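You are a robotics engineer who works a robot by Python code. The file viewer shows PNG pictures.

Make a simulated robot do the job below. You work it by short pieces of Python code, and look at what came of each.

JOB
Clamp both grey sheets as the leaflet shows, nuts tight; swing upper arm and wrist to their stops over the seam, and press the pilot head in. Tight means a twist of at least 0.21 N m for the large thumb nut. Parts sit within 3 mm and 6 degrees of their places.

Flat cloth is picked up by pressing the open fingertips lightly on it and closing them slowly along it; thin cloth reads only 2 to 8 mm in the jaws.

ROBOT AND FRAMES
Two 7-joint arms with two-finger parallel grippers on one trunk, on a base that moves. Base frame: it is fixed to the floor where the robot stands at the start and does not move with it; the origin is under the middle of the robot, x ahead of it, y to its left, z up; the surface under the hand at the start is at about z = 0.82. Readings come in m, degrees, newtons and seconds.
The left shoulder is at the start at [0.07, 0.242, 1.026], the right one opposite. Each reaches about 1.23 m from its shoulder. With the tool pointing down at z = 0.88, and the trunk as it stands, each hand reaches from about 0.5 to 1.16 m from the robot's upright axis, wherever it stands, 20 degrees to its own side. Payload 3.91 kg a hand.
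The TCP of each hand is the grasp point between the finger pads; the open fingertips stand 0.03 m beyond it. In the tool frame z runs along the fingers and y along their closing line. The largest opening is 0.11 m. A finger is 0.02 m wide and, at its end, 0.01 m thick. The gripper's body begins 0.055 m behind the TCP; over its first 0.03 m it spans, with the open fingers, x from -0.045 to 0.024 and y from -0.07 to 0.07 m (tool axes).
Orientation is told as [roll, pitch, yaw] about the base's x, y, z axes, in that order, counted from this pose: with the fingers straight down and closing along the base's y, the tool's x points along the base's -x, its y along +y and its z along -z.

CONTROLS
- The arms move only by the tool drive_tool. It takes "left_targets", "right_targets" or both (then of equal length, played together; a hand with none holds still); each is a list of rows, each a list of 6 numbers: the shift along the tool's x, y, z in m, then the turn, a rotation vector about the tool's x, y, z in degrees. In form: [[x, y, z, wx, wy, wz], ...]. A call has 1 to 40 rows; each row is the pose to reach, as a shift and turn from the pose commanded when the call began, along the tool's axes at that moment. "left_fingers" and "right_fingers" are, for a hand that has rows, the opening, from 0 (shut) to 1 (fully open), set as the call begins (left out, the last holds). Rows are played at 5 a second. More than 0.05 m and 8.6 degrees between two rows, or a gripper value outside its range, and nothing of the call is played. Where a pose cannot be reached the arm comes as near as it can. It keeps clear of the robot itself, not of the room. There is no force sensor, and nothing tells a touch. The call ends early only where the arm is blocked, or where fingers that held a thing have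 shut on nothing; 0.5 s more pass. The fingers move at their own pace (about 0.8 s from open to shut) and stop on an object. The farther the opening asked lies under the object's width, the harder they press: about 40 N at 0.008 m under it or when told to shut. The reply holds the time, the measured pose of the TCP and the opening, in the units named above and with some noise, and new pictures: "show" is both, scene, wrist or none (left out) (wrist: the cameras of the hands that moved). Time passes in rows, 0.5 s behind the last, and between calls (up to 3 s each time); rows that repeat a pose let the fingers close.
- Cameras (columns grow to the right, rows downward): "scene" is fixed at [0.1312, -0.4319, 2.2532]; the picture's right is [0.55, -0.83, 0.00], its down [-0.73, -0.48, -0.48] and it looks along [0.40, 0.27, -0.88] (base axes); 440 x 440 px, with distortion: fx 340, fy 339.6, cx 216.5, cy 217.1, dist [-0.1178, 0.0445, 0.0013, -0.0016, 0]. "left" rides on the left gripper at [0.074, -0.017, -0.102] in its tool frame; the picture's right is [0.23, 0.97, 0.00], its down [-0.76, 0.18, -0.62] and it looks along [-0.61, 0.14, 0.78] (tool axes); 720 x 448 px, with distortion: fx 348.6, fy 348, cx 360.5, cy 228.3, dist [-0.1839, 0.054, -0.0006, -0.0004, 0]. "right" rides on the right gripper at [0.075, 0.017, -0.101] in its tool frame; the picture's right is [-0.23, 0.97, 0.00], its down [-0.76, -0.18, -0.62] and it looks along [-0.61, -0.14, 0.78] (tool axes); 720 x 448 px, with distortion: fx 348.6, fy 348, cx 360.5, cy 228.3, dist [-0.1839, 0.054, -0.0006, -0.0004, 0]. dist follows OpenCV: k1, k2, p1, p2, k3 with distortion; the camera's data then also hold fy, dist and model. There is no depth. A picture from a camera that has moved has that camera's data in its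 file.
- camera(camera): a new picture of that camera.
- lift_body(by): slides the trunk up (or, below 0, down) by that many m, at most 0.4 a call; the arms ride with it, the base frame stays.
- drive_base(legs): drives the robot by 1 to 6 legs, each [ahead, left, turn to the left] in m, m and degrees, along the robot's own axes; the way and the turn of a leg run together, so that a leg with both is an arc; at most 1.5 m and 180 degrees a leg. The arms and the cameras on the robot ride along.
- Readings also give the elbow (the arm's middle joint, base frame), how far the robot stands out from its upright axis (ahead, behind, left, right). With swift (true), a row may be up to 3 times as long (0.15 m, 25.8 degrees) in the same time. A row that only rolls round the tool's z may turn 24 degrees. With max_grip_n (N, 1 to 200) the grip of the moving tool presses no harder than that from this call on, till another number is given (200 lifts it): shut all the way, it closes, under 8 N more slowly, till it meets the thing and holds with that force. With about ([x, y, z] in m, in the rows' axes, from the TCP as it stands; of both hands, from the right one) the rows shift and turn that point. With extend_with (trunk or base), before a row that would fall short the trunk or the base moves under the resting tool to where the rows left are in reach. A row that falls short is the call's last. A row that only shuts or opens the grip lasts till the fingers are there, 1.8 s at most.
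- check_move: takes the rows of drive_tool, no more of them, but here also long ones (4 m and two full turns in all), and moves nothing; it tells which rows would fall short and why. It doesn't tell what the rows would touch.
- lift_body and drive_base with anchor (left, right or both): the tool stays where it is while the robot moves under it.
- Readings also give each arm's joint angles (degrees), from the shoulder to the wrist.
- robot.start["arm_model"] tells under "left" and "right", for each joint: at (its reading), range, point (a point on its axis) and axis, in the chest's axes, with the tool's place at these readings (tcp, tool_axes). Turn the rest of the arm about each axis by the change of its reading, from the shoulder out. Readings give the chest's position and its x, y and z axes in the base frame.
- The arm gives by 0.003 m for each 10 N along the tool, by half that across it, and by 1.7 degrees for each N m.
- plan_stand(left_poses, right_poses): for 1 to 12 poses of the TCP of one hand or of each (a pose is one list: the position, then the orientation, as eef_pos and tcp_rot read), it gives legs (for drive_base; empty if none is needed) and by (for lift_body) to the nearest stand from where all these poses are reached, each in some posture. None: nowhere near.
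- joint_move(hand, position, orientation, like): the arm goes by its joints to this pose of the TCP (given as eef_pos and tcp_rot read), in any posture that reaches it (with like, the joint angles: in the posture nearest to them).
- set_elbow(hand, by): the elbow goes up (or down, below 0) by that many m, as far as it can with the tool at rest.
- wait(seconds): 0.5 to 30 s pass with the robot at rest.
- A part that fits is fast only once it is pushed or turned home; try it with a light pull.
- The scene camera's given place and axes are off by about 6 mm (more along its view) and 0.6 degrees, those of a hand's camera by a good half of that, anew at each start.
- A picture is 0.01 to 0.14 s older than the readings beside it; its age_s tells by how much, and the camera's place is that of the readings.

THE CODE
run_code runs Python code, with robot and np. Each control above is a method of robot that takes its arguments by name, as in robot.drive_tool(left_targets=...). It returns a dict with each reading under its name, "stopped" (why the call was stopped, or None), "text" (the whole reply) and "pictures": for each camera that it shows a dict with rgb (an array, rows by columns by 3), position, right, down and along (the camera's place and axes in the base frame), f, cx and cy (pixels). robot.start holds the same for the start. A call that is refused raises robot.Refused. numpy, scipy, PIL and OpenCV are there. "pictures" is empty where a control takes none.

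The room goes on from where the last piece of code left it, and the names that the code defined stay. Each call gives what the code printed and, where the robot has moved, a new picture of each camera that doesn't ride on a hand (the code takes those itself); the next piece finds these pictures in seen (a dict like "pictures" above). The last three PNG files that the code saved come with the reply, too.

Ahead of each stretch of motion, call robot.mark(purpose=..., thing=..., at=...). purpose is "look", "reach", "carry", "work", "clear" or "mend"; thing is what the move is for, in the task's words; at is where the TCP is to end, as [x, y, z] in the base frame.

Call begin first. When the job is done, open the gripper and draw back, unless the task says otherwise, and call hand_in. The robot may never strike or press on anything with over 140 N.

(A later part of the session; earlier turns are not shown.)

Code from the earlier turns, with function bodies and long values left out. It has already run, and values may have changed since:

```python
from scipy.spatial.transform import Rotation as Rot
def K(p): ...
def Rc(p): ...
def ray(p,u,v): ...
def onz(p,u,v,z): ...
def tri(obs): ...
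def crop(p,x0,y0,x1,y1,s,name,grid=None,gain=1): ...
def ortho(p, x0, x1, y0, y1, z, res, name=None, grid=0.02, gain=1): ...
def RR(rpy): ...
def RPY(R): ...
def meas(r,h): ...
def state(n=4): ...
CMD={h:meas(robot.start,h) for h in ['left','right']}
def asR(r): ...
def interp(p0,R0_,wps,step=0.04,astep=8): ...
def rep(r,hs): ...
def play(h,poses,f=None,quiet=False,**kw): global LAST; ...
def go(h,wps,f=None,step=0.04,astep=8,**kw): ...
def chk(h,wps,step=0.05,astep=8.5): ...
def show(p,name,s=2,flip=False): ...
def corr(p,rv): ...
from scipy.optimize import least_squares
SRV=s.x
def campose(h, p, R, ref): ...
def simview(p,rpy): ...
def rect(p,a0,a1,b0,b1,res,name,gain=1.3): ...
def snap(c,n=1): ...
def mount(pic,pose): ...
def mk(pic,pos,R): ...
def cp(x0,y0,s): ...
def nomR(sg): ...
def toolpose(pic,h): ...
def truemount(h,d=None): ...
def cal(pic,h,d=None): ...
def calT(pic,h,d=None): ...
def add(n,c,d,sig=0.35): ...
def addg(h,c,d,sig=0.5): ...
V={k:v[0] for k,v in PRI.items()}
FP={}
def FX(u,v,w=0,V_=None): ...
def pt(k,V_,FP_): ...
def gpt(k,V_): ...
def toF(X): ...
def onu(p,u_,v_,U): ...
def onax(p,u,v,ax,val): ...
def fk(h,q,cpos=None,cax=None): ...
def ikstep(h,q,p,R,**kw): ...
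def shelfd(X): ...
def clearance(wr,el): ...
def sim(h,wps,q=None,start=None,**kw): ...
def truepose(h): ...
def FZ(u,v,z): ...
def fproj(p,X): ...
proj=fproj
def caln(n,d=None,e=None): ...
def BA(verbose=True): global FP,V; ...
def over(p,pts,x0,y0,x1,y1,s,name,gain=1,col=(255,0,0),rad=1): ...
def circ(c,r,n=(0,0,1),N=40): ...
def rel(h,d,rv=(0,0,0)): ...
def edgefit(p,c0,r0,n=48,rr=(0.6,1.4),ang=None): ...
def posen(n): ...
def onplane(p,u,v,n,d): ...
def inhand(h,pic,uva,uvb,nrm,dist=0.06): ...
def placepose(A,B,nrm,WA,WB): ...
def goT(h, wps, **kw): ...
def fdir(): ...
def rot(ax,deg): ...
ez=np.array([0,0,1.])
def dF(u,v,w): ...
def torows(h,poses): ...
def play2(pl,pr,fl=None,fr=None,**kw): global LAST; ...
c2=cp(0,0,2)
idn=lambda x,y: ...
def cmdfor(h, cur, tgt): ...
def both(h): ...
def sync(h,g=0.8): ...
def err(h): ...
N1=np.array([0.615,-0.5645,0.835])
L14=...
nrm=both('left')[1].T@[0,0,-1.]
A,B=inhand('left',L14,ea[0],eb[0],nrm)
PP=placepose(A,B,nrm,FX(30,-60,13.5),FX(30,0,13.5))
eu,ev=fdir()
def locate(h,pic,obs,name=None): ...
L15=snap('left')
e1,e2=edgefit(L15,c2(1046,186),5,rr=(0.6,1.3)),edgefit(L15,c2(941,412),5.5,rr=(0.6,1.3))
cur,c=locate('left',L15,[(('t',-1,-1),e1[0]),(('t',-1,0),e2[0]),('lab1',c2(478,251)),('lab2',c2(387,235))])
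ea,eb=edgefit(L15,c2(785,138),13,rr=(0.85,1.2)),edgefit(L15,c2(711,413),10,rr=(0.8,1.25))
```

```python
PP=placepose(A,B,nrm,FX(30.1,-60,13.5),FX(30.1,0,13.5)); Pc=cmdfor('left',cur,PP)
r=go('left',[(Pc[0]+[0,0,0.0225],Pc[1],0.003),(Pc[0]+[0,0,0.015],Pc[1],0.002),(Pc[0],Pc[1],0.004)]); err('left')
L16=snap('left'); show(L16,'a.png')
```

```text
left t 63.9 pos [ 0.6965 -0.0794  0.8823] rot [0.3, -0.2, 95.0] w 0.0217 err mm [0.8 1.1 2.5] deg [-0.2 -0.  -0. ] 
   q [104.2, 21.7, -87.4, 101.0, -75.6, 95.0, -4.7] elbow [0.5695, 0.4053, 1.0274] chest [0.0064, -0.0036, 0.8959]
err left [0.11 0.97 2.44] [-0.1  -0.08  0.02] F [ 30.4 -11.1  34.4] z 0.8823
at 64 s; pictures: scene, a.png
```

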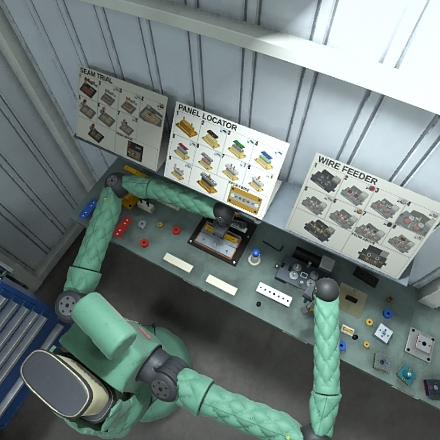

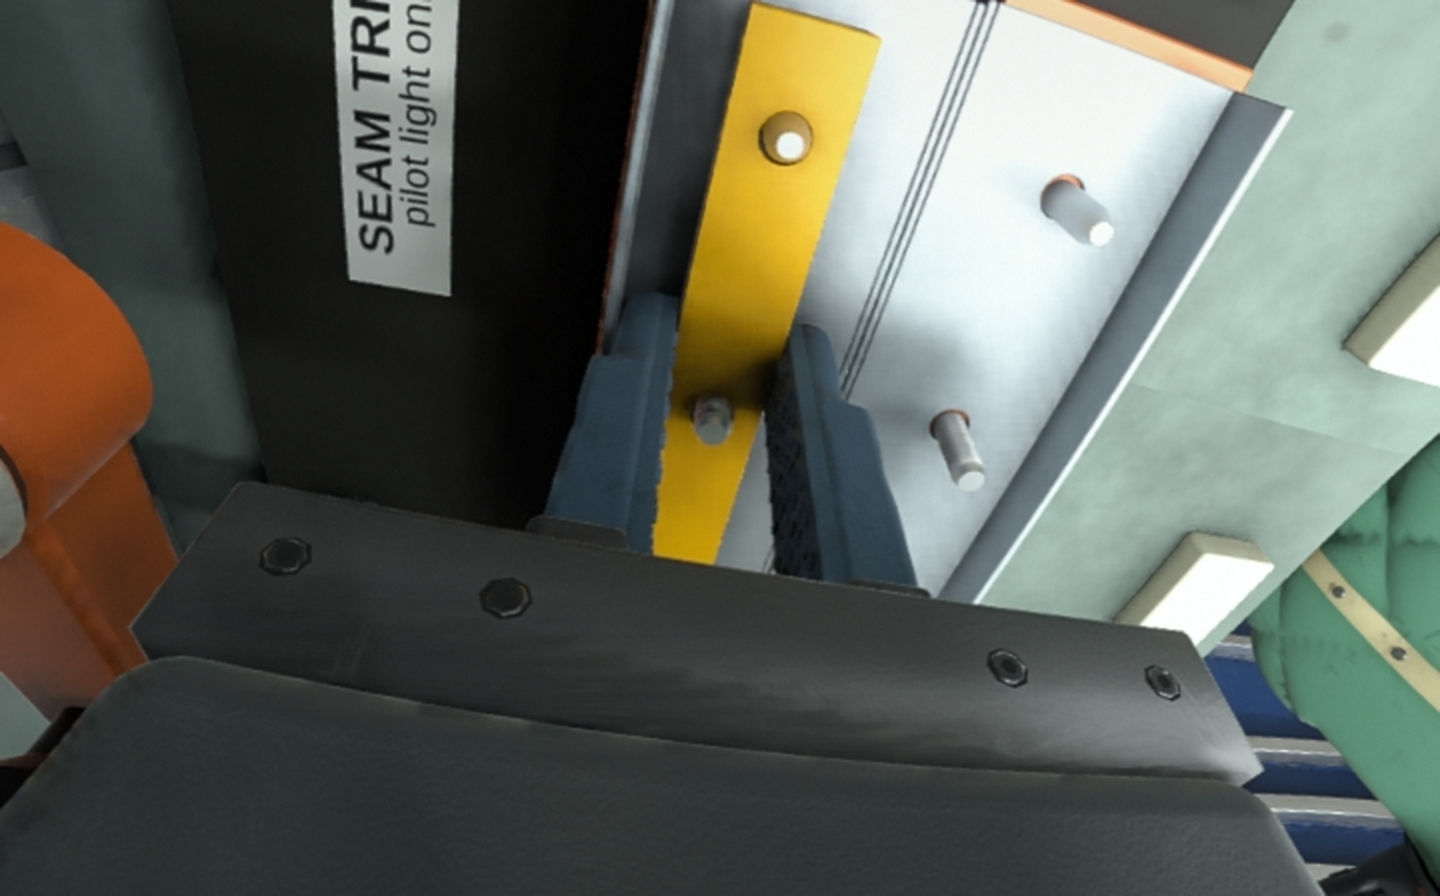

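```python
robot.mark(purpose='clear',thing='yellow clamp bar',at=FZ(30,-11,0.904).tolist())
r=go('left',[CMD['left']],f=0.0265)
r=go('left',[(CMD['left'][0]+[0,0,0.023],None,0.008)]); sync('left')
L17=snap('left'); show(L17,'b.png')
S3=corr(snap('scene'),SRV)
Y=RR([0,0,93.2]); GB=FZ(148.6,555,0.853)
robot.mark(purpose='reach',thing='yellow clamp bar',at=GB.tolist())
wp=[(FZ(32,60,0.912),rot(ev,-12)@Y,0.025),(FZ(45,250,0.945),rot(ev,-30)@Y,0.035),(FZ(75,500,0.94),rot(ev,-32)@Y,0.035),(FZ(120,552,0.905),rot(ev,-18)@Y,0.02),(GB+[0,0,0.022],Y,0.011)]
_=sim('left',wp)
r=go('left',wp,f=0.04); err('left')
L18=snap('left'); show(L18,'a.png')
```

```text
left t 65.2 pos [ 0.6968 -0.0802  0.8809] rot [0.3, -0.2, 95.0] w 0.0263 err mm [1.1 0.3 1.1] deg [-0.2 -0.  -0. ] 
   q [104.2, 21.6, -87.4, 101.0, -75.7, 95.0, -4.7] elbow [0.5695, 0.407, 1.0282] chest [0.0065, -0.0036, 0.8958]
left t 66.2 pos [ 0.6956 -0.0798  0.9054] rot [0.3, -0.3, 95.0] w 0.0263 err mm [-0.1  0.7  2.6] deg [-0.1 -0.  -0. ] 
   q [105.9, 21.4, -87.1, 100.0, -74.0, 95.8, -5.2] elbow [0.5646, 0.4059, 1.0415] chest [0.0065, -0.0035, 0.8954]
sync left [-0.17  1.16  2.71] [-0.08 -0.07  0.04]
[ 0.691 -0.009  0.912] [-12.  -0.  93.] q [108.  29. -89. 109. -84.  93.  -7.] el [0.54 0.47 1.05] clr 14 err 0.0000
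[0.686 0.182 0.945] [-30.  -1.  93.] q [112.  51. -89. 122. -98.  91. -16.] el [0.41 0.64 1.03] clr 17 err 0.0000
[0.692 0.433 0.94 ] [-32.  -1.  94.] q [ 111.   74.  -89.  119. -100.   85.  -42.] el [0.24 0.75 0.96] clr 22 err 0.0000
[0.732 0.489 0.905] [-18.  -1.  93.] q [109.  72. -92. 107. -91.  90. -52.] el [0.26 0.74 0.96] clr 16 err 0.0000
[0.761 0.495 0.875] [ 0.  0. 93.] q [107.  65. -94.  95. -82. 100. -56.] el [0.32 0.72 0.97] clr 30 err 0.0000
left t 72.3 pos [0.7606 0.4952 0.8733] rot [0.1, 0.0, 93.1] w 0.0399 err mm [ 0.1  0.1 -1.7] deg [-0.   0.1 -0.1] 
   q [106.6, 65.6, -93.3, 96.5, -82.0, 100.7, -55.4] elbow [0.3162, 0.724, 0.9687] chest [0.0059, -0.0004, 0.8964]
err left [-0.27  0.5  -1.51] [ 0.06  0.1  -0.08] F [148.4 555.5  25.6] z 0.8735
at 72 s; pictures: scene, b.png, a.png
```

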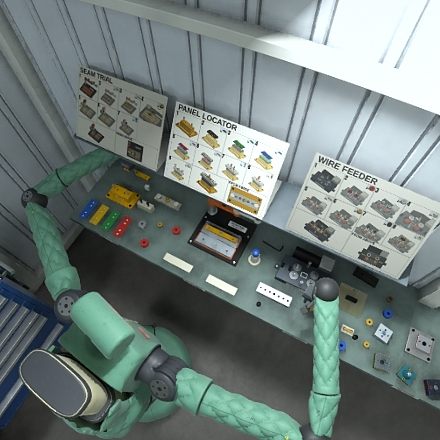

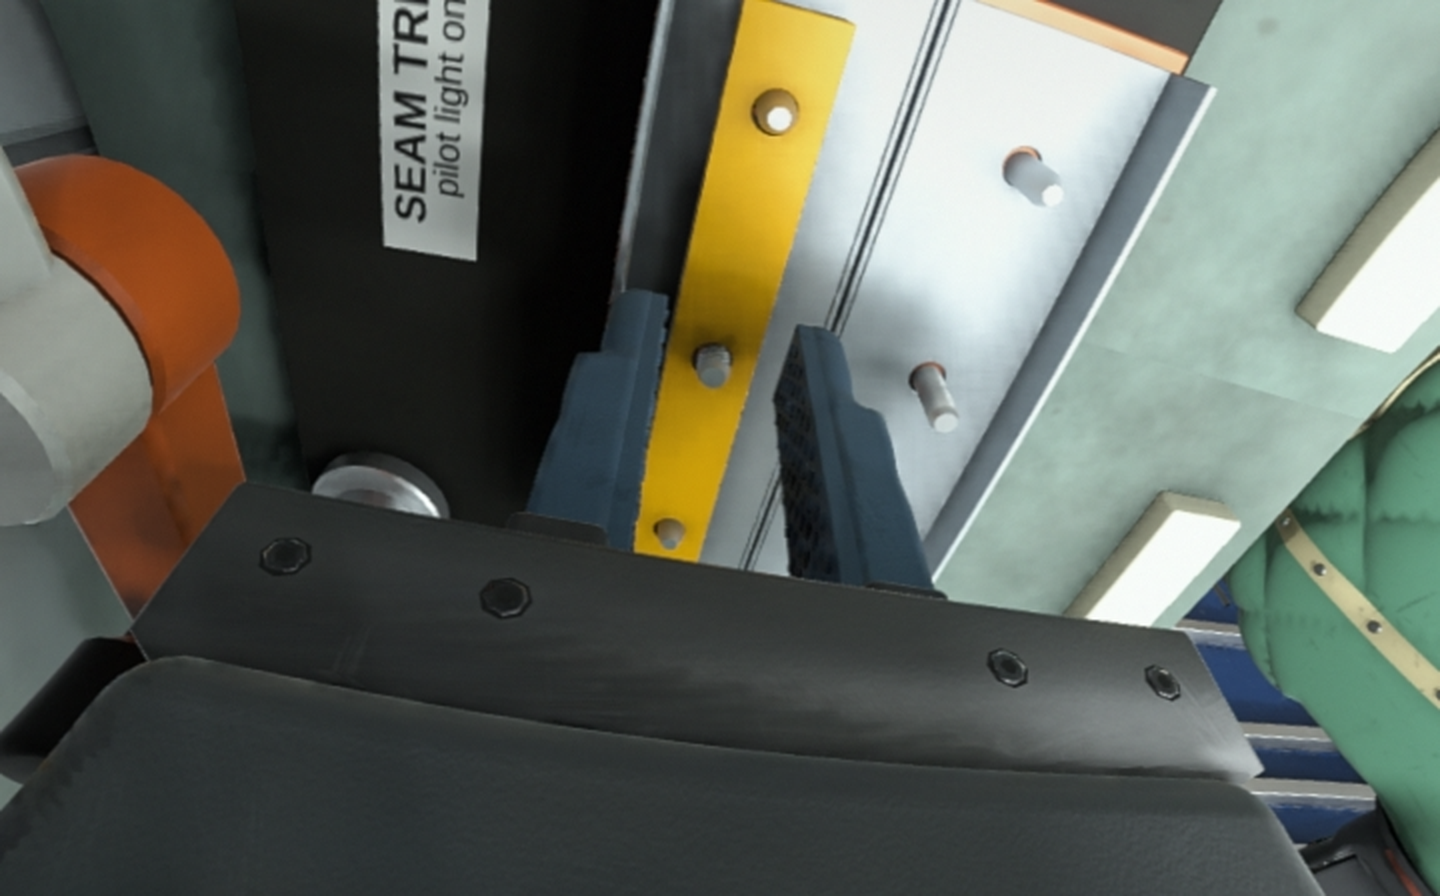

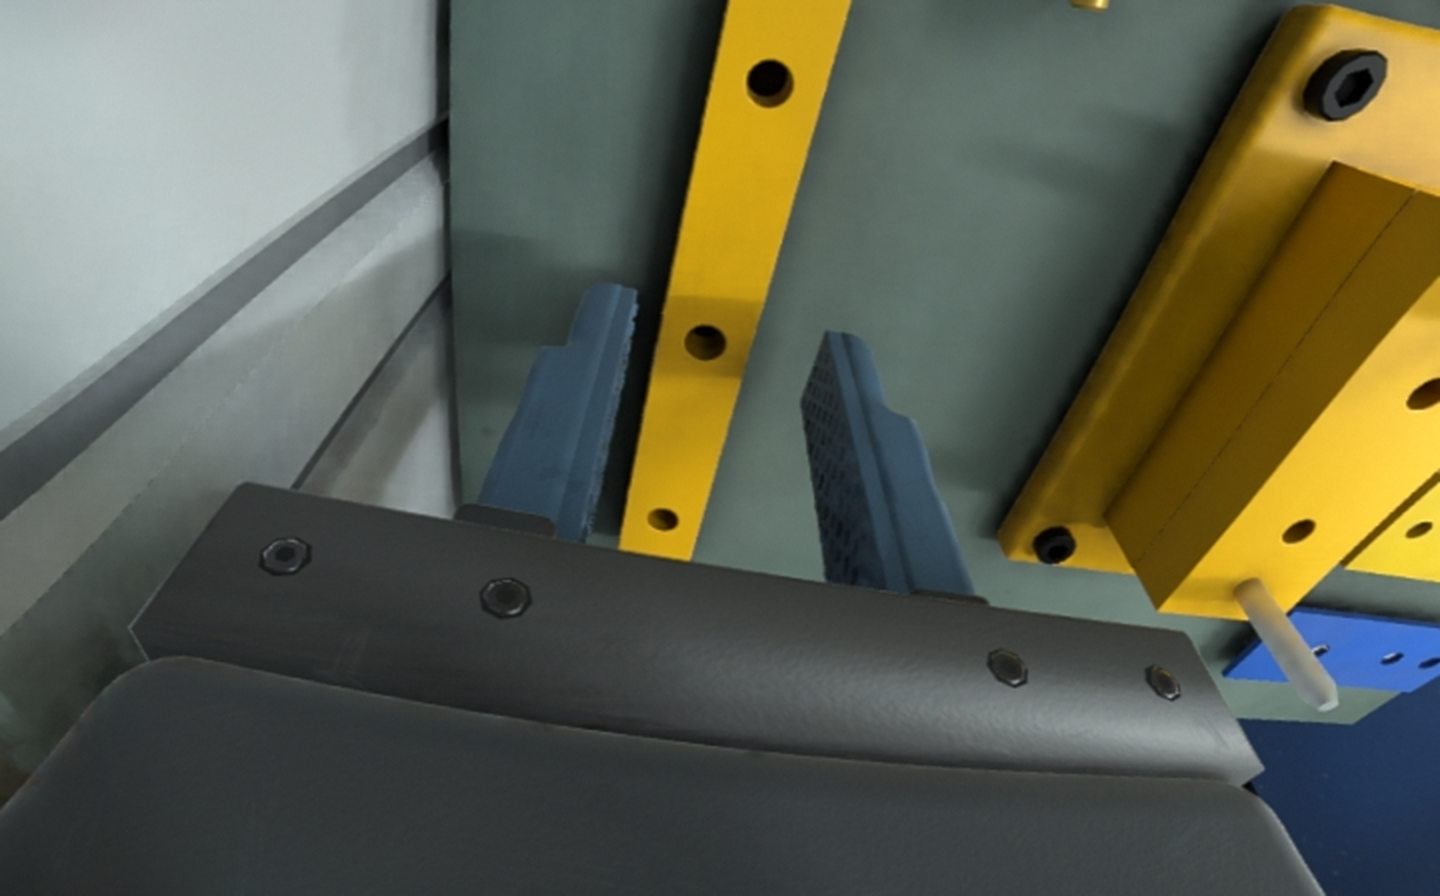

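```python
L18=snap('left')
ea,ec=edgefit(L18,c2(770,83),11.7,rr=(0.9,1.2)),edgefit(L18,c2(662,519),6.5); print(ea,ec)
nrm=both('left')[1].T@[0,0,-1.]
A,Cc=inhand('left',L18,ea[0],ec[0],nrm,0.12); print(A*1000,Cc*1000)
M=(A+Cc)/2; ang=np.degrees(np.arctan2(A[1]-Cc[1],A[0]-Cc[0]))
assert abs(M[1])<0.004 and 0.037<M[2]<0.045
r=go('left',[rel('left',[0,M[1]*0.7,M[2]-0.0205],[0,0,ang])],step=0.008); err('left')
r=go('left',[CMD['left']],f=0); err('left')
L19=snap('left'); nrm=both('left')[1].T@[0,0,-1.]
assert 0.02<r['left_width']<0.024
uv=proj(calT(L19,'left'),[[A[0],0,0.0205],[M[0],0,0.0205]])
ea,eb=edgefit(L19,uv[0],13.3,rr=(0.85,1.2)),edgefit(L19,uv[1],10.3,rr=(0.8,1.25)); print(uv,ea,eb)
A,B=inhand('left',L19,ea[0],eb[0],nrm); print(A*1000,B*1000)
assert abs(B[2]-0.0205)<0.003
PP=placepose(A,B,nrm,FX(-30.1,-60,13.5),FX(-30.1,0,13.5)); print(toF(PP[0]),RPY(PP[1]))
sync('left',0.6)
robot.mark(purpose='carry',thing='yellow clamp bar',at=PP[0].tolist())
wp=[(CMD['left'][0]+[-0.002,0,0.022],Y,0.011),(FZ(120,552,0.907),rot(ev,-18)@Y,0.018),(FZ(75,510,0.948),rot(ev,-36)@Y,0.022),(FZ(35,380,0.962),rot(ev,-33)@Y,0.028),(FZ(-25,150,0.93),rot(ev,-10)@PP[1],0.03),(FZ(-30,25,0.912),PP[1],0.026),(PP[0]+[0,0,0.026],PP[1],0.012)]
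r=go('left',wp); err('left')
L20=snap('left'); show(L20,'a.png')
```

```text
((384.4338073730469, 41.442413330078125), (23.30925750732422, 23.953195571899414), 17.833436965942383) ((330.9805908203125, 259.330322265625), (11.005669593811035, 15.358560562133789), 99.45747375488281)
[54.2375 -3.2121 41.1847] [-65.7617  -2.7864  41.3146]
left t 73.2 pos [0.7624 0.4947 0.851 ] rot [0.0, 0.0, 93.1] w 0.0399 err mm [-0.2 -0.6 -3.3] deg [ 0.   0.  -0.3] 
   q [105.1, 65.9, -93.5, 96.9, -82.9, 99.1, -55.5] elbow [0.3174, 0.72, 0.9609] chest [0.0059, -0.0003, 0.8964]
err left [-0.54  0.69 -2.86] [ 0.07  0.   -0.28] F [150.2 555.7   3.5] z 0.8514
left t 74.0 pos [0.7615 0.4962 0.8518] rot [0.1, -0.1, 93.6] w 0.0215 err mm [-1.1  0.9 -2.5] deg [0.1 0.1 0.2] 
   q [105.1, 65.9, -93.5, 96.9, -82.8, 99.2, -55.0] elbow [0.3189, 0.7199, 0.9627] chest [0.0058, -0.0004, 0.8964]
err left [-1.24  1.21 -2.34] [0.17 0.05 0.21] F [149.6 556.2   4.1] z 0.8519
[[396.7791  53.8955]
 [357.9351 195.9618]] ((397.746826171875, 53.46448516845703), (26.824661254882812, 27.798988342285156), 34.37320327758789) ((357.5734558105469, 196.0269775390625), (19.164600372314453, 22.17220687866211), 92.43431854248047)
[54.6004  0.1646 19.6473] [-5.398  -0.2329 19.8326]
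[-30.2816  -5.4607  33.316 ] [ 0.0436 -0.1773 95.7447]
sync left [-1.24  1.21 -2.34] [0.17 0.05 0.21]
left t 80.8 pos [ 0.6337 -0.0796  0.9082] rot [0.0, 0.0, 95.8] w 0.0215 err mm [-1.1 -0.   1. ] deg [-0.2 -0.1  0.1] 
   q [108.4, 22.8, -87.7, 107.9, -71.4, 93.3, 1.8] elbow [0.5567, 0.4216, 1.0624] chest [0.0063, -0.0026, 0.8957]
err left [-1.37 -0.19  0.89] [-0.16 -0.05  0.16] F [-31.7  -5.5  60.2] z 0.9081
at 81 s; pictures: scene, a.png
```

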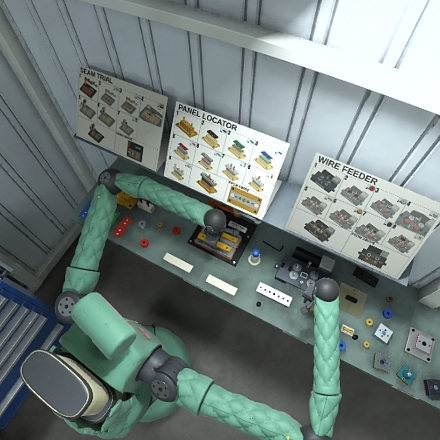

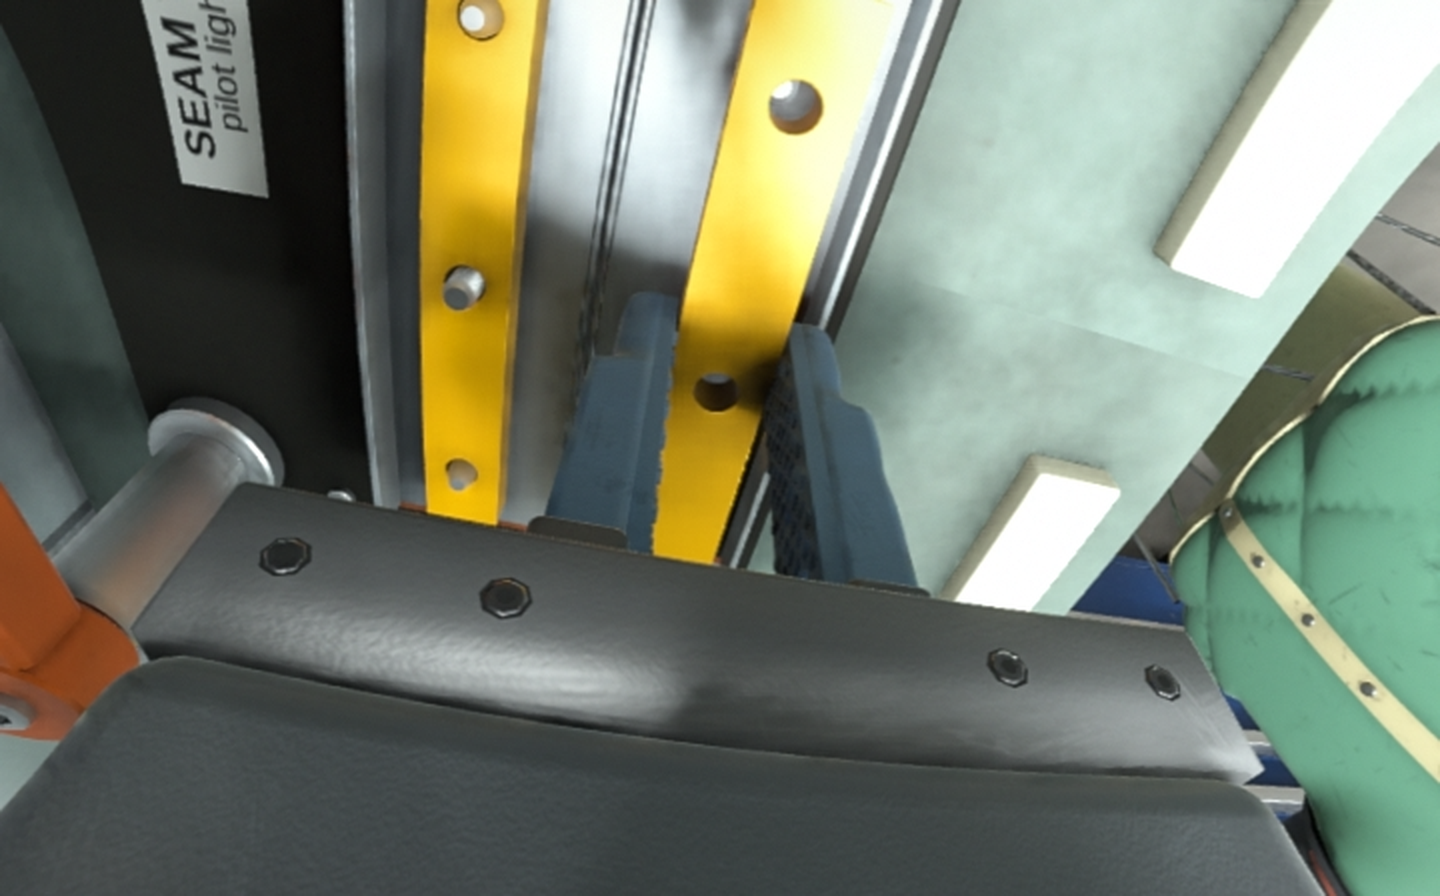

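```python
L20=snap('left')
e1,e2=edgefit(L20,c2(473,20),6.3,rr=(0.6,1.3)),edgefit(L20,c2(456.5,296),6.3,rr=(0.7,1.25)); print(e1,e2)
cur,c=locate('left',L20,[(('t',1,-1),e1[0]),(('t',1,0),e2[0]),('lab1',c2(268.5,197.5)),('lab2',c2(181.5,183)),(('t',1,1),c2(457,483))])
ea,eb=edgefit(L20,(397.7,53.5),13.4,rr=(0.88,1.2)),edgefit(L20,(357.5,196),10.3,rr=(0.8,1.25)); print(ea,eb)
A,B=inhand('left',L20,ea[0],eb[0],nrm)
print(toF(cur[0]+cur[1]@A),toF(cur[0]+cur[1]@B))
over(c,[circ(FX(-30,0,V['sh']),0.003),circ(FX(-30,-60,V['ph']),0.0022),circ(cur[0]+cur[1]@A-[0,0,0.012],0.0047),circ(cur[0]+cur[1]@B-[0,0,0.012],0.0047)],330,25,440,215,6,'a.png')
```

```text
((235.76803588867188, 8.848367691040039), (11.808157920837402, 12.623052597045898), 141.5165252685547) ((227.6945037841797, 149.03109741210938), (10.794676780700684, 13.193036079406738), 122.00184631347656)
locate [-0.28 -0.43  0.22  0.03 -0.03  0.03] res px [ 0.   0.   0.1 -1.   0.   0.1 -0.1  0.2 -0.   0.2]
((397.3904113769531, 53.17007827758789), (26.80315589904785, 27.778926849365234), 26.534334182739258) ((357.5395812988281, 195.82167053222656), (19.45642852783203, 21.71339225769043), 95.72831726074219)
[-31.4598 -60.5595  40.6638] [-31.7637  -0.5605  40.5196]
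at 81 s; pictures: a.png
```

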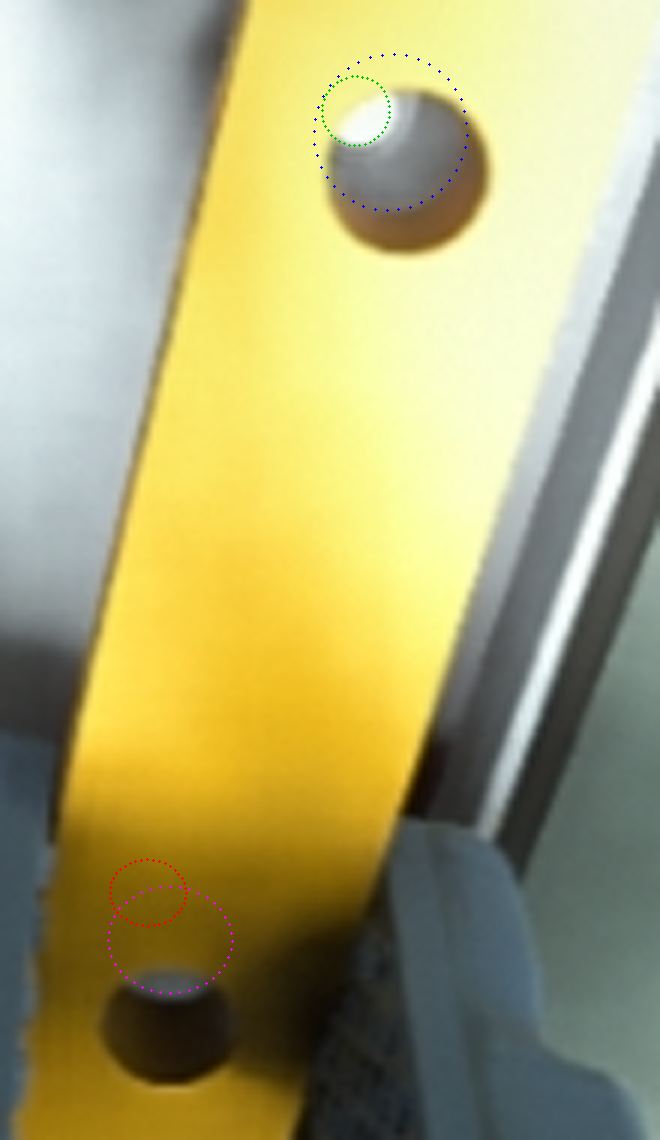

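```python
PP=placepose(A,B,nrm,FX(-30.1,-60,13.5),FX(-30.1,0,13.5)); Pc=cmdfor('left',cur,PP)
r=go('left',[(Pc[0]+[0,0,0.0225],Pc[1],0.002),(Pc[0]+[0,0,0.015],Pc[1],0.002),(Pc[0],Pc[1],0.004)]); err('left')
L21=snap('left'); show(L21,'a.png')
R12=snap('right'); crop(R12,300,65,410,175,9,'b.png',10)
```

```text
left t 83.3 pos [ 0.636  -0.0803  0.8805] rot [-0.1, -0.1, 95.3] w 0.022 err mm [-0.4 -1.4  0.4] deg [-0.2 -0.2 -0.2] 
   q [106.8, 23.0, -88.7, 108.7, -73.3, 92.3, 1.6] elbow [0.5602, 0.4181, 1.0446] chest [0.0061, -0.0027, 0.8957]
err left [-0.82 -0.19  1.06] [-0.16 -0.21 -0.07] F [-29.5  -5.1  33.3] z 0.8812
at 83 s; pictures: scene, a.png, b.png
```

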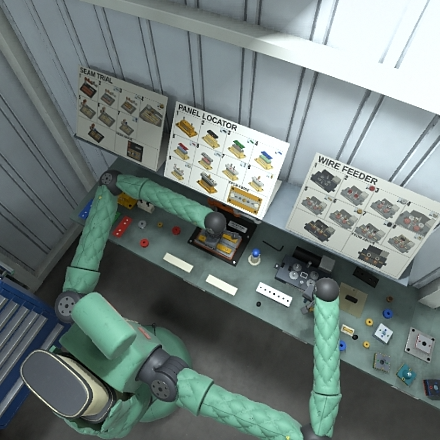

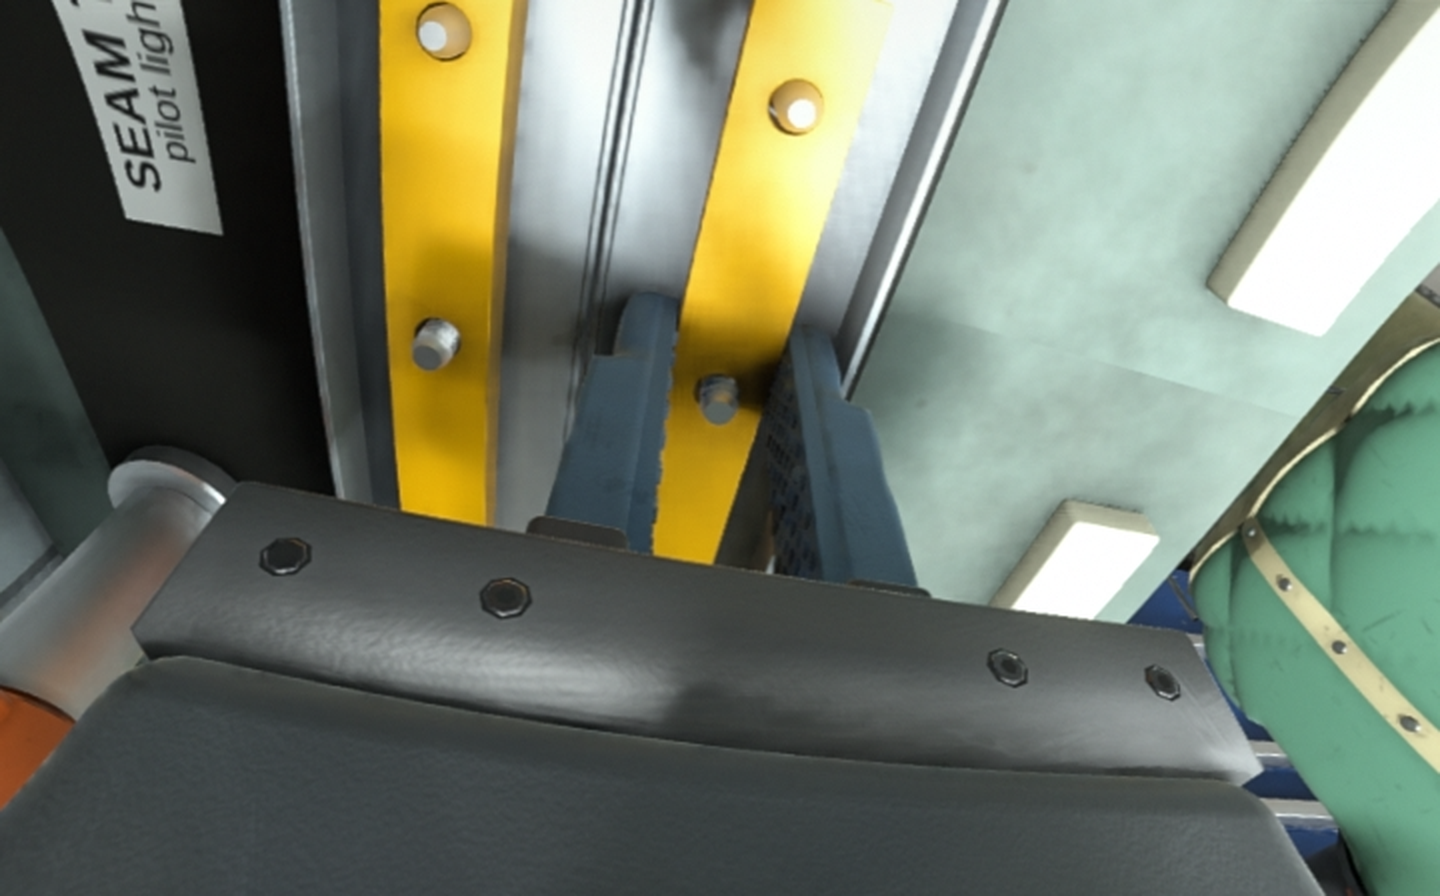

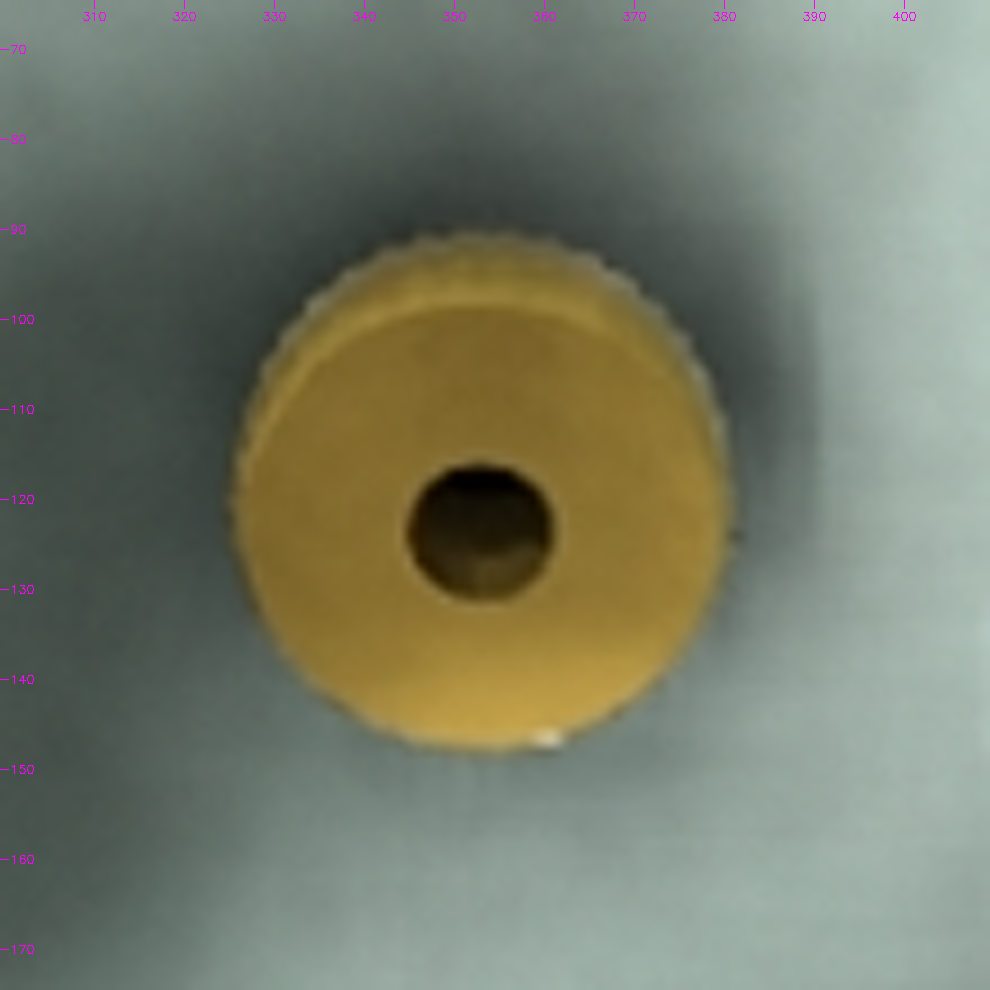

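```python
e=edgefit(R12,(353,123.5),8); print(e)
c=cal(R12,'right'); pR,RR_=both('right'); c=mk(R12,pR+RR_@truemount('right')[0],RR_@truemount('right')[1])
print(tri([(c,*e[0]),(caln('R0'),*cp(190,100,4)(320,147)),(caln('Rb'),*c2(482,389))]))
for z in [0.833,0.835,0.837]:
    n=onz(c,*e[0],z); f9=cp(300,65,9); print(z,n,np.linalg.norm(onz(c,*f9(230,510),z-0.002)-onz(c,*f9(733,510),z-0.002)),np.linalg.norm(onz(c,*f9(482,233),0.8215)[:2]-n[:2]))
def tiltL(al,psi): return rot(ez,psi)@rot(eu,-al)@RR([0,0,90+V['fyaw']])
wl=[(FZ(-35,60,0.915),tiltL(15,0)),(FZ(-40,195,0.925),tiltL(66,12))]
q,cu=sim('left',wl); _=chk('left',wl)
wr=[(N1+[0,0,0.02],[0,0,-5]),(FZ(-100,-400,0.915),[0,0,0]),(FZ(-100,-150,0.92),[0,0,20]),(FZ(-30,0,0.908),[0,0,35]),(FZ(-30,0,0.90),[0,0,-115]),(FZ(-30,0,0.90),[0,0,-255]),(FZ(30,0,0.90),[0,0,-115])]
_=sim('right',wr)
```

```text
((352.93499755859375, 123.76899719238281), (15.179110527038574, 16.143726348876953), 95.70111083984375)
(array([ 0.6142, -0.5641,  0.8367]), [np.float64(0.00038648441748633905), np.float64(0.000325907893067253), np.float64(9.56921899759135e-05)])
0.833 [ 0.6152 -0.5647  0.833 ] 0.03065931027662667 0.015058902990052912
0.835 [ 0.6144 -0.5644  0.835 ] 0.030324363881695952 0.014255431698739085
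0.837 [ 0.6136 -0.5641  0.837 ] 0.029989417486765233 0.013452118476162572
[ 0.624 -0.015  0.915] [ 0. 15. 95.] q [104.  34. -83. 115. -73.  84.  -2.] el [0.52 0.52 1.01] clr 30 err 0.0000
[0.606 0.119 0.925] [  0.  66. 107.] q [ 83.  65. -68. 131. -73.  38.  -9.] el [0.33 0.72 0.88] clr 40 err 0.0001
every row is in reach
[ 0.615 -0.564  0.855] [ 0.  0. -5.] q [ -47.   99.   60.  111.  -80.   99. -146.] el [ 0.17 -0.77  0.96] clr 92 err 0.0000
[ 0.602 -0.479  0.915] [ 0.  0. -0.] q [ -45.  105.   63.  115.  -73.  101. -141.] el [ 0.2  -0.76  1.  ] clr 78 err 0.0000
[ 0.579 -0.23   0.92 ] [ 0.  0. 20.] q [ -49.  125.   68.  124.  -64.   88. -136.] el [ 0.33 -0.67  1.11] clr 76 err 0.0000
[ 0.635 -0.074  0.908] [ 0.  0. 35.] q [ -55.  143.   72.  115.  -63.   83. -143.] el [ 0.45 -0.54  1.15] clr 27 err 0.0000
[ 0.635 -0.074  0.9  ] [   0.    0. -115.] q [-46. 147.  60. 115. -58.  74.   3.] el [ 0.42 -0.51  1.21] clr 28 err 0.0000
[ 0.635 -0.074  0.9  ] [  0.   0. 105.] q [-46. 147.  60. 115. -58.  74. 143.] el [ 0.42 -0.51  1.21] clr 34 err 0.0000
[ 0.694 -0.069  0.9  ] [   0.    0. -115.] q [-66. 145.  81. 107. -70.  90.   5.] el [ 0.49 -0.53  1.08] clr 21 err 0.0000
at 83 s; pictures: scene
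```

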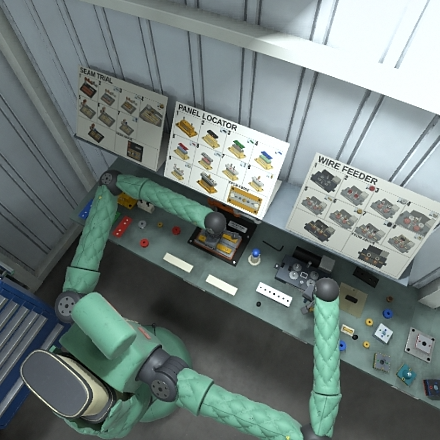

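```python
robot.mark(purpose='clear',thing='yellow clamp bar',at=FZ(-40,195,0.935).tolist())
r=go('left',[CMD['left']],f=0.026)
r=go('left',[(CMD['left'][0]+[0,0,0.024],None,0.008)]); sync('left')
L22=snap('left')
R12=snap('right'); e=edgefit(R12,(353,123.5),8); print(e); assert np.linalg.norm(np.array(e[0])-(353,123.7))<3
pR,RR_=both('right'); nrm=RR_.T@[0,0,-1.]
n_t=onplane(calT(R12,'right'),*e[0],nrm,pR[2]-0.835); print(n_t*1000)
GN=(CMD['right'][0]+RR_@n_t+[0,0,0.0205], RR([0,0,-5])@RR_.T@CMD['right'][1])
robot.mark(purpose='reach',thing='large thumb nut',at=GN[0].tolist())
pl=interp(*CMD['left'],[(FZ(-35,60,0.918),tiltL(15,0)),(FZ(-40,195,0.935),tiltL(64,10))],0.03,8)
pr=interp(*CMD['right'],[(GN[0]+[0,0,0.02],GN[1],0.008),(GN[0],GN[1],0.005)])
r=play2(pl,pr,fl=0.05,fr=0.046); err('left'); err('right')
R13=snap('right'); show(R13,'a.png'); L23=snap('left'); show(L23,'b.png')
uv=proj(calT(R13,'right'),[0,0,0.0205])[0]; e=edgefit(R13,uv,10); print(uv,e,onax(calT(R13,'right'),*e[0],2,0.0205)*1000)
```

```text
left t 84.1 pos [ 0.6362 -0.0808  0.882 ] rot [-0.1, -0.1, 95.3] w 0.026 err mm [-0.2 -1.9  1.9] deg [-0.2 -0.2 -0.2] 
   q [106.8, 22.9, -88.7, 108.6, -73.3, 92.3, 1.7] elbow [0.5616, 0.4214, 1.0464] chest [0.006, -0.0028, 0.8957]
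left t 85.0 pos [ 0.6358 -0.0787  0.9042] rot [-0.1, -0.1, 95.3] w 0.026 err mm [-0.6  0.2  0.1] deg [-0.2 -0.2 -0.2] 
   q [107.9, 22.8, -87.6, 107.7, -71.9, 93.6, 1.2] elbow [0.557, 0.4172, 1.0539] chest [0.006, -0.0028, 0.8957]
sync left [-0.97  0.11  0.75] [-0.21 -0.2  -0.05]
((353.00848388671875, 123.83493041992188), (15.20451831817627, 16.140169143676758), 99.2049331665039)
[ 0.8462 -0.6009 75.503 ]
left t 88.2 pos [0.6069 0.1184 0.9348] rot [0.2, 64.0, 105.6] w 0.0498 err mm [ 0.5 -0.7 -0.2] deg [-0.   0.1  0.1] 
   q [84.7, 64.1, -67.4, 130.7, -70.6, 41.3, -10.4] elbow [0.3369, 0.7126, 0.8881] chest [0.0048, 0.0004, 0.8969]
right t 88.2 pos [ 0.6141 -0.5624  0.8565] rot [0.1, -0.1, -5.0] w 0.0463 err mm [-0.2  2.7  1.5] deg [ 0.1 -0.3 -0.1] 
   q [-43.3, 98.8, 56.1, 112.0, -79.5, 98.7, -145.4] elbow [0.1626, -0.7713, 0.9661] chest [0.0048, 0.0004, 0.8969]
err left [ 0.93 -0.17  0.11] [-0.01  0.12  0.14] F [-39.1 194.7  87.2] z 0.9351
err right [-0.04  1.65  1.06] [ 0.02 -0.3  -0.17] F [ -96.  -485.2    8.2] z 0.8561
[352.4282 176.1569] ((350.6454162597656, 176.98614501953125), (18.678804397583008, 21.569759368896484), 93.15544128417969) [-0.2212 -0.8036 20.5   ]
at 88 s; pictures: scene, a.png, b.png
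```

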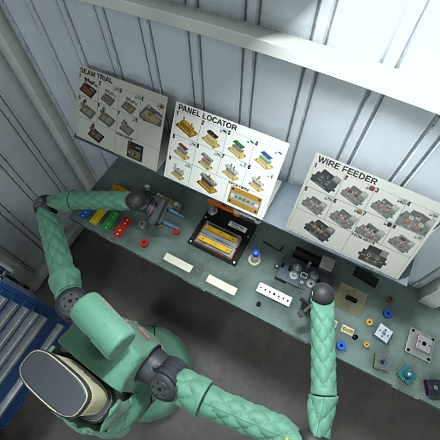

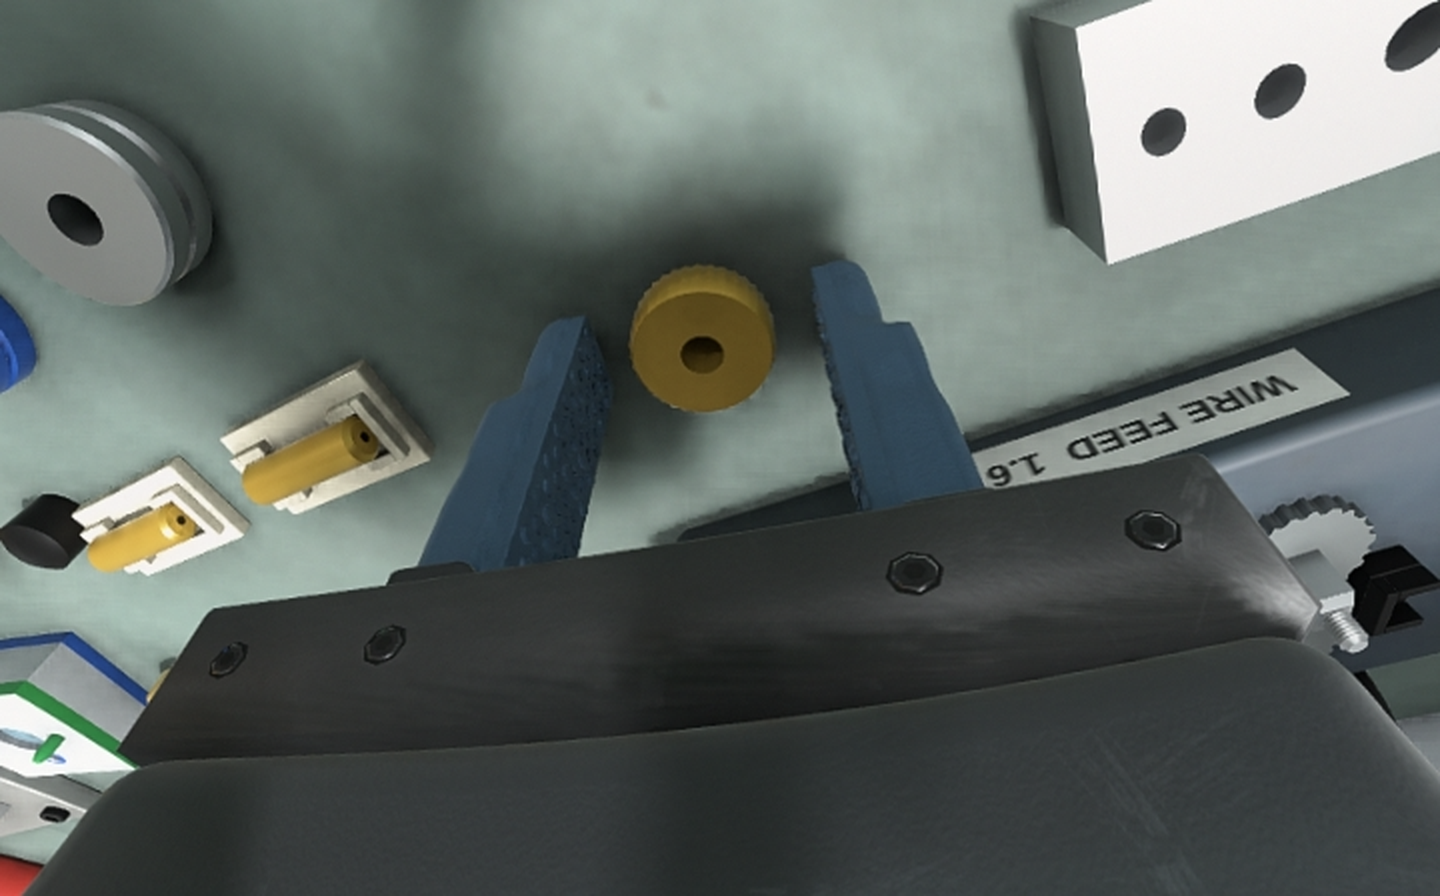

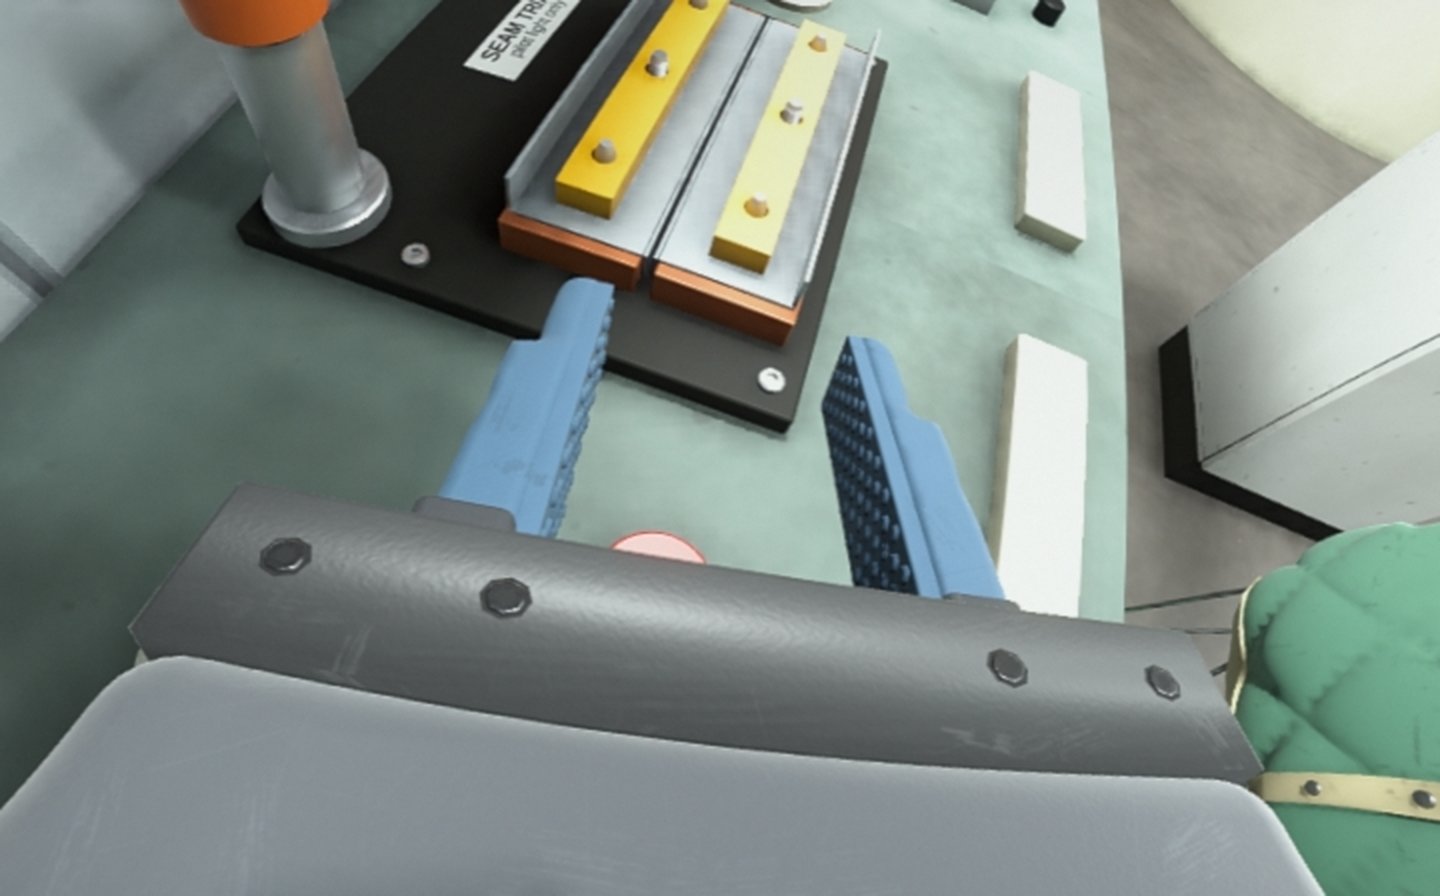

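```python
r=go('right',[CMD['right']],f=0,max_grip_n=25); sync('right')
assert 0.027<r['right_width']<0.032
R14=snap('right'); e=edgefit(R14,(352,176.5),10); print(e)
robot.mark(purpose='carry',thing='large thumb nut',at=FX(-30,0,56).tolist())
r=go('right',[(CMD['right'][0]+[0,0.003,0.03],None,0.015),(FZ(-100,-410,0.913),[0,0,0],0.035),(FZ(-100,-150,0.92),[0,0,20],0.04),(FZ(-42,-25,0.916),[0,0,33],0.03),(FZ(-30,0,0.9085),[0,0,35],0.012)]); err('right')
R15=snap('right'); show(R15,'a.png'); L24=snap('left'); crop(L24,280,0,480,140,7,'b.png',10)
```

```text
right t 89.4 pos [ 0.6151 -0.563   0.857 ] rot [0.3, 0.2, -5.2] w 0.0293 err mm [0.8 2.1 2. ] deg [ 0.3  0.  -0.3] 
   q [-43.2, 98.9, 56.1, 111.8, -79.3, 98.7, -145.5] elbow [0.1634, -0.7734, 0.9659] chest [0.0048, 0.0004, 0.8969]
sync right [0.48 1.76 1.45] [ 0.22 -0.03 -0.23]
((352.09466552734375, 175.75473022460938), (18.83521270751953, 21.260574340820312), 92.21089172363281)
right t 94.8 pos [ 0.6343 -0.0736  0.9062] rot [-0.4, 0.0, 34.9] w 0.0292 err mm [-0.3  0.5 -2.3] deg [-0.3 -0.2 -0.1] 
   q [-52.0, 143.9, 69.0, 115.9, -62.2, 80.4, -143.1] elbow [0.4366, -0.534, 1.1668] chest [0.0052, 0.0022, 0.895]
err right [-0.27  0.19 -2.34] [-0.29 -0.25 -0.21] F [-30.2   0.2  58.3] z 0.9062
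at 95 s; pictures: scene, a.png, b.png
```

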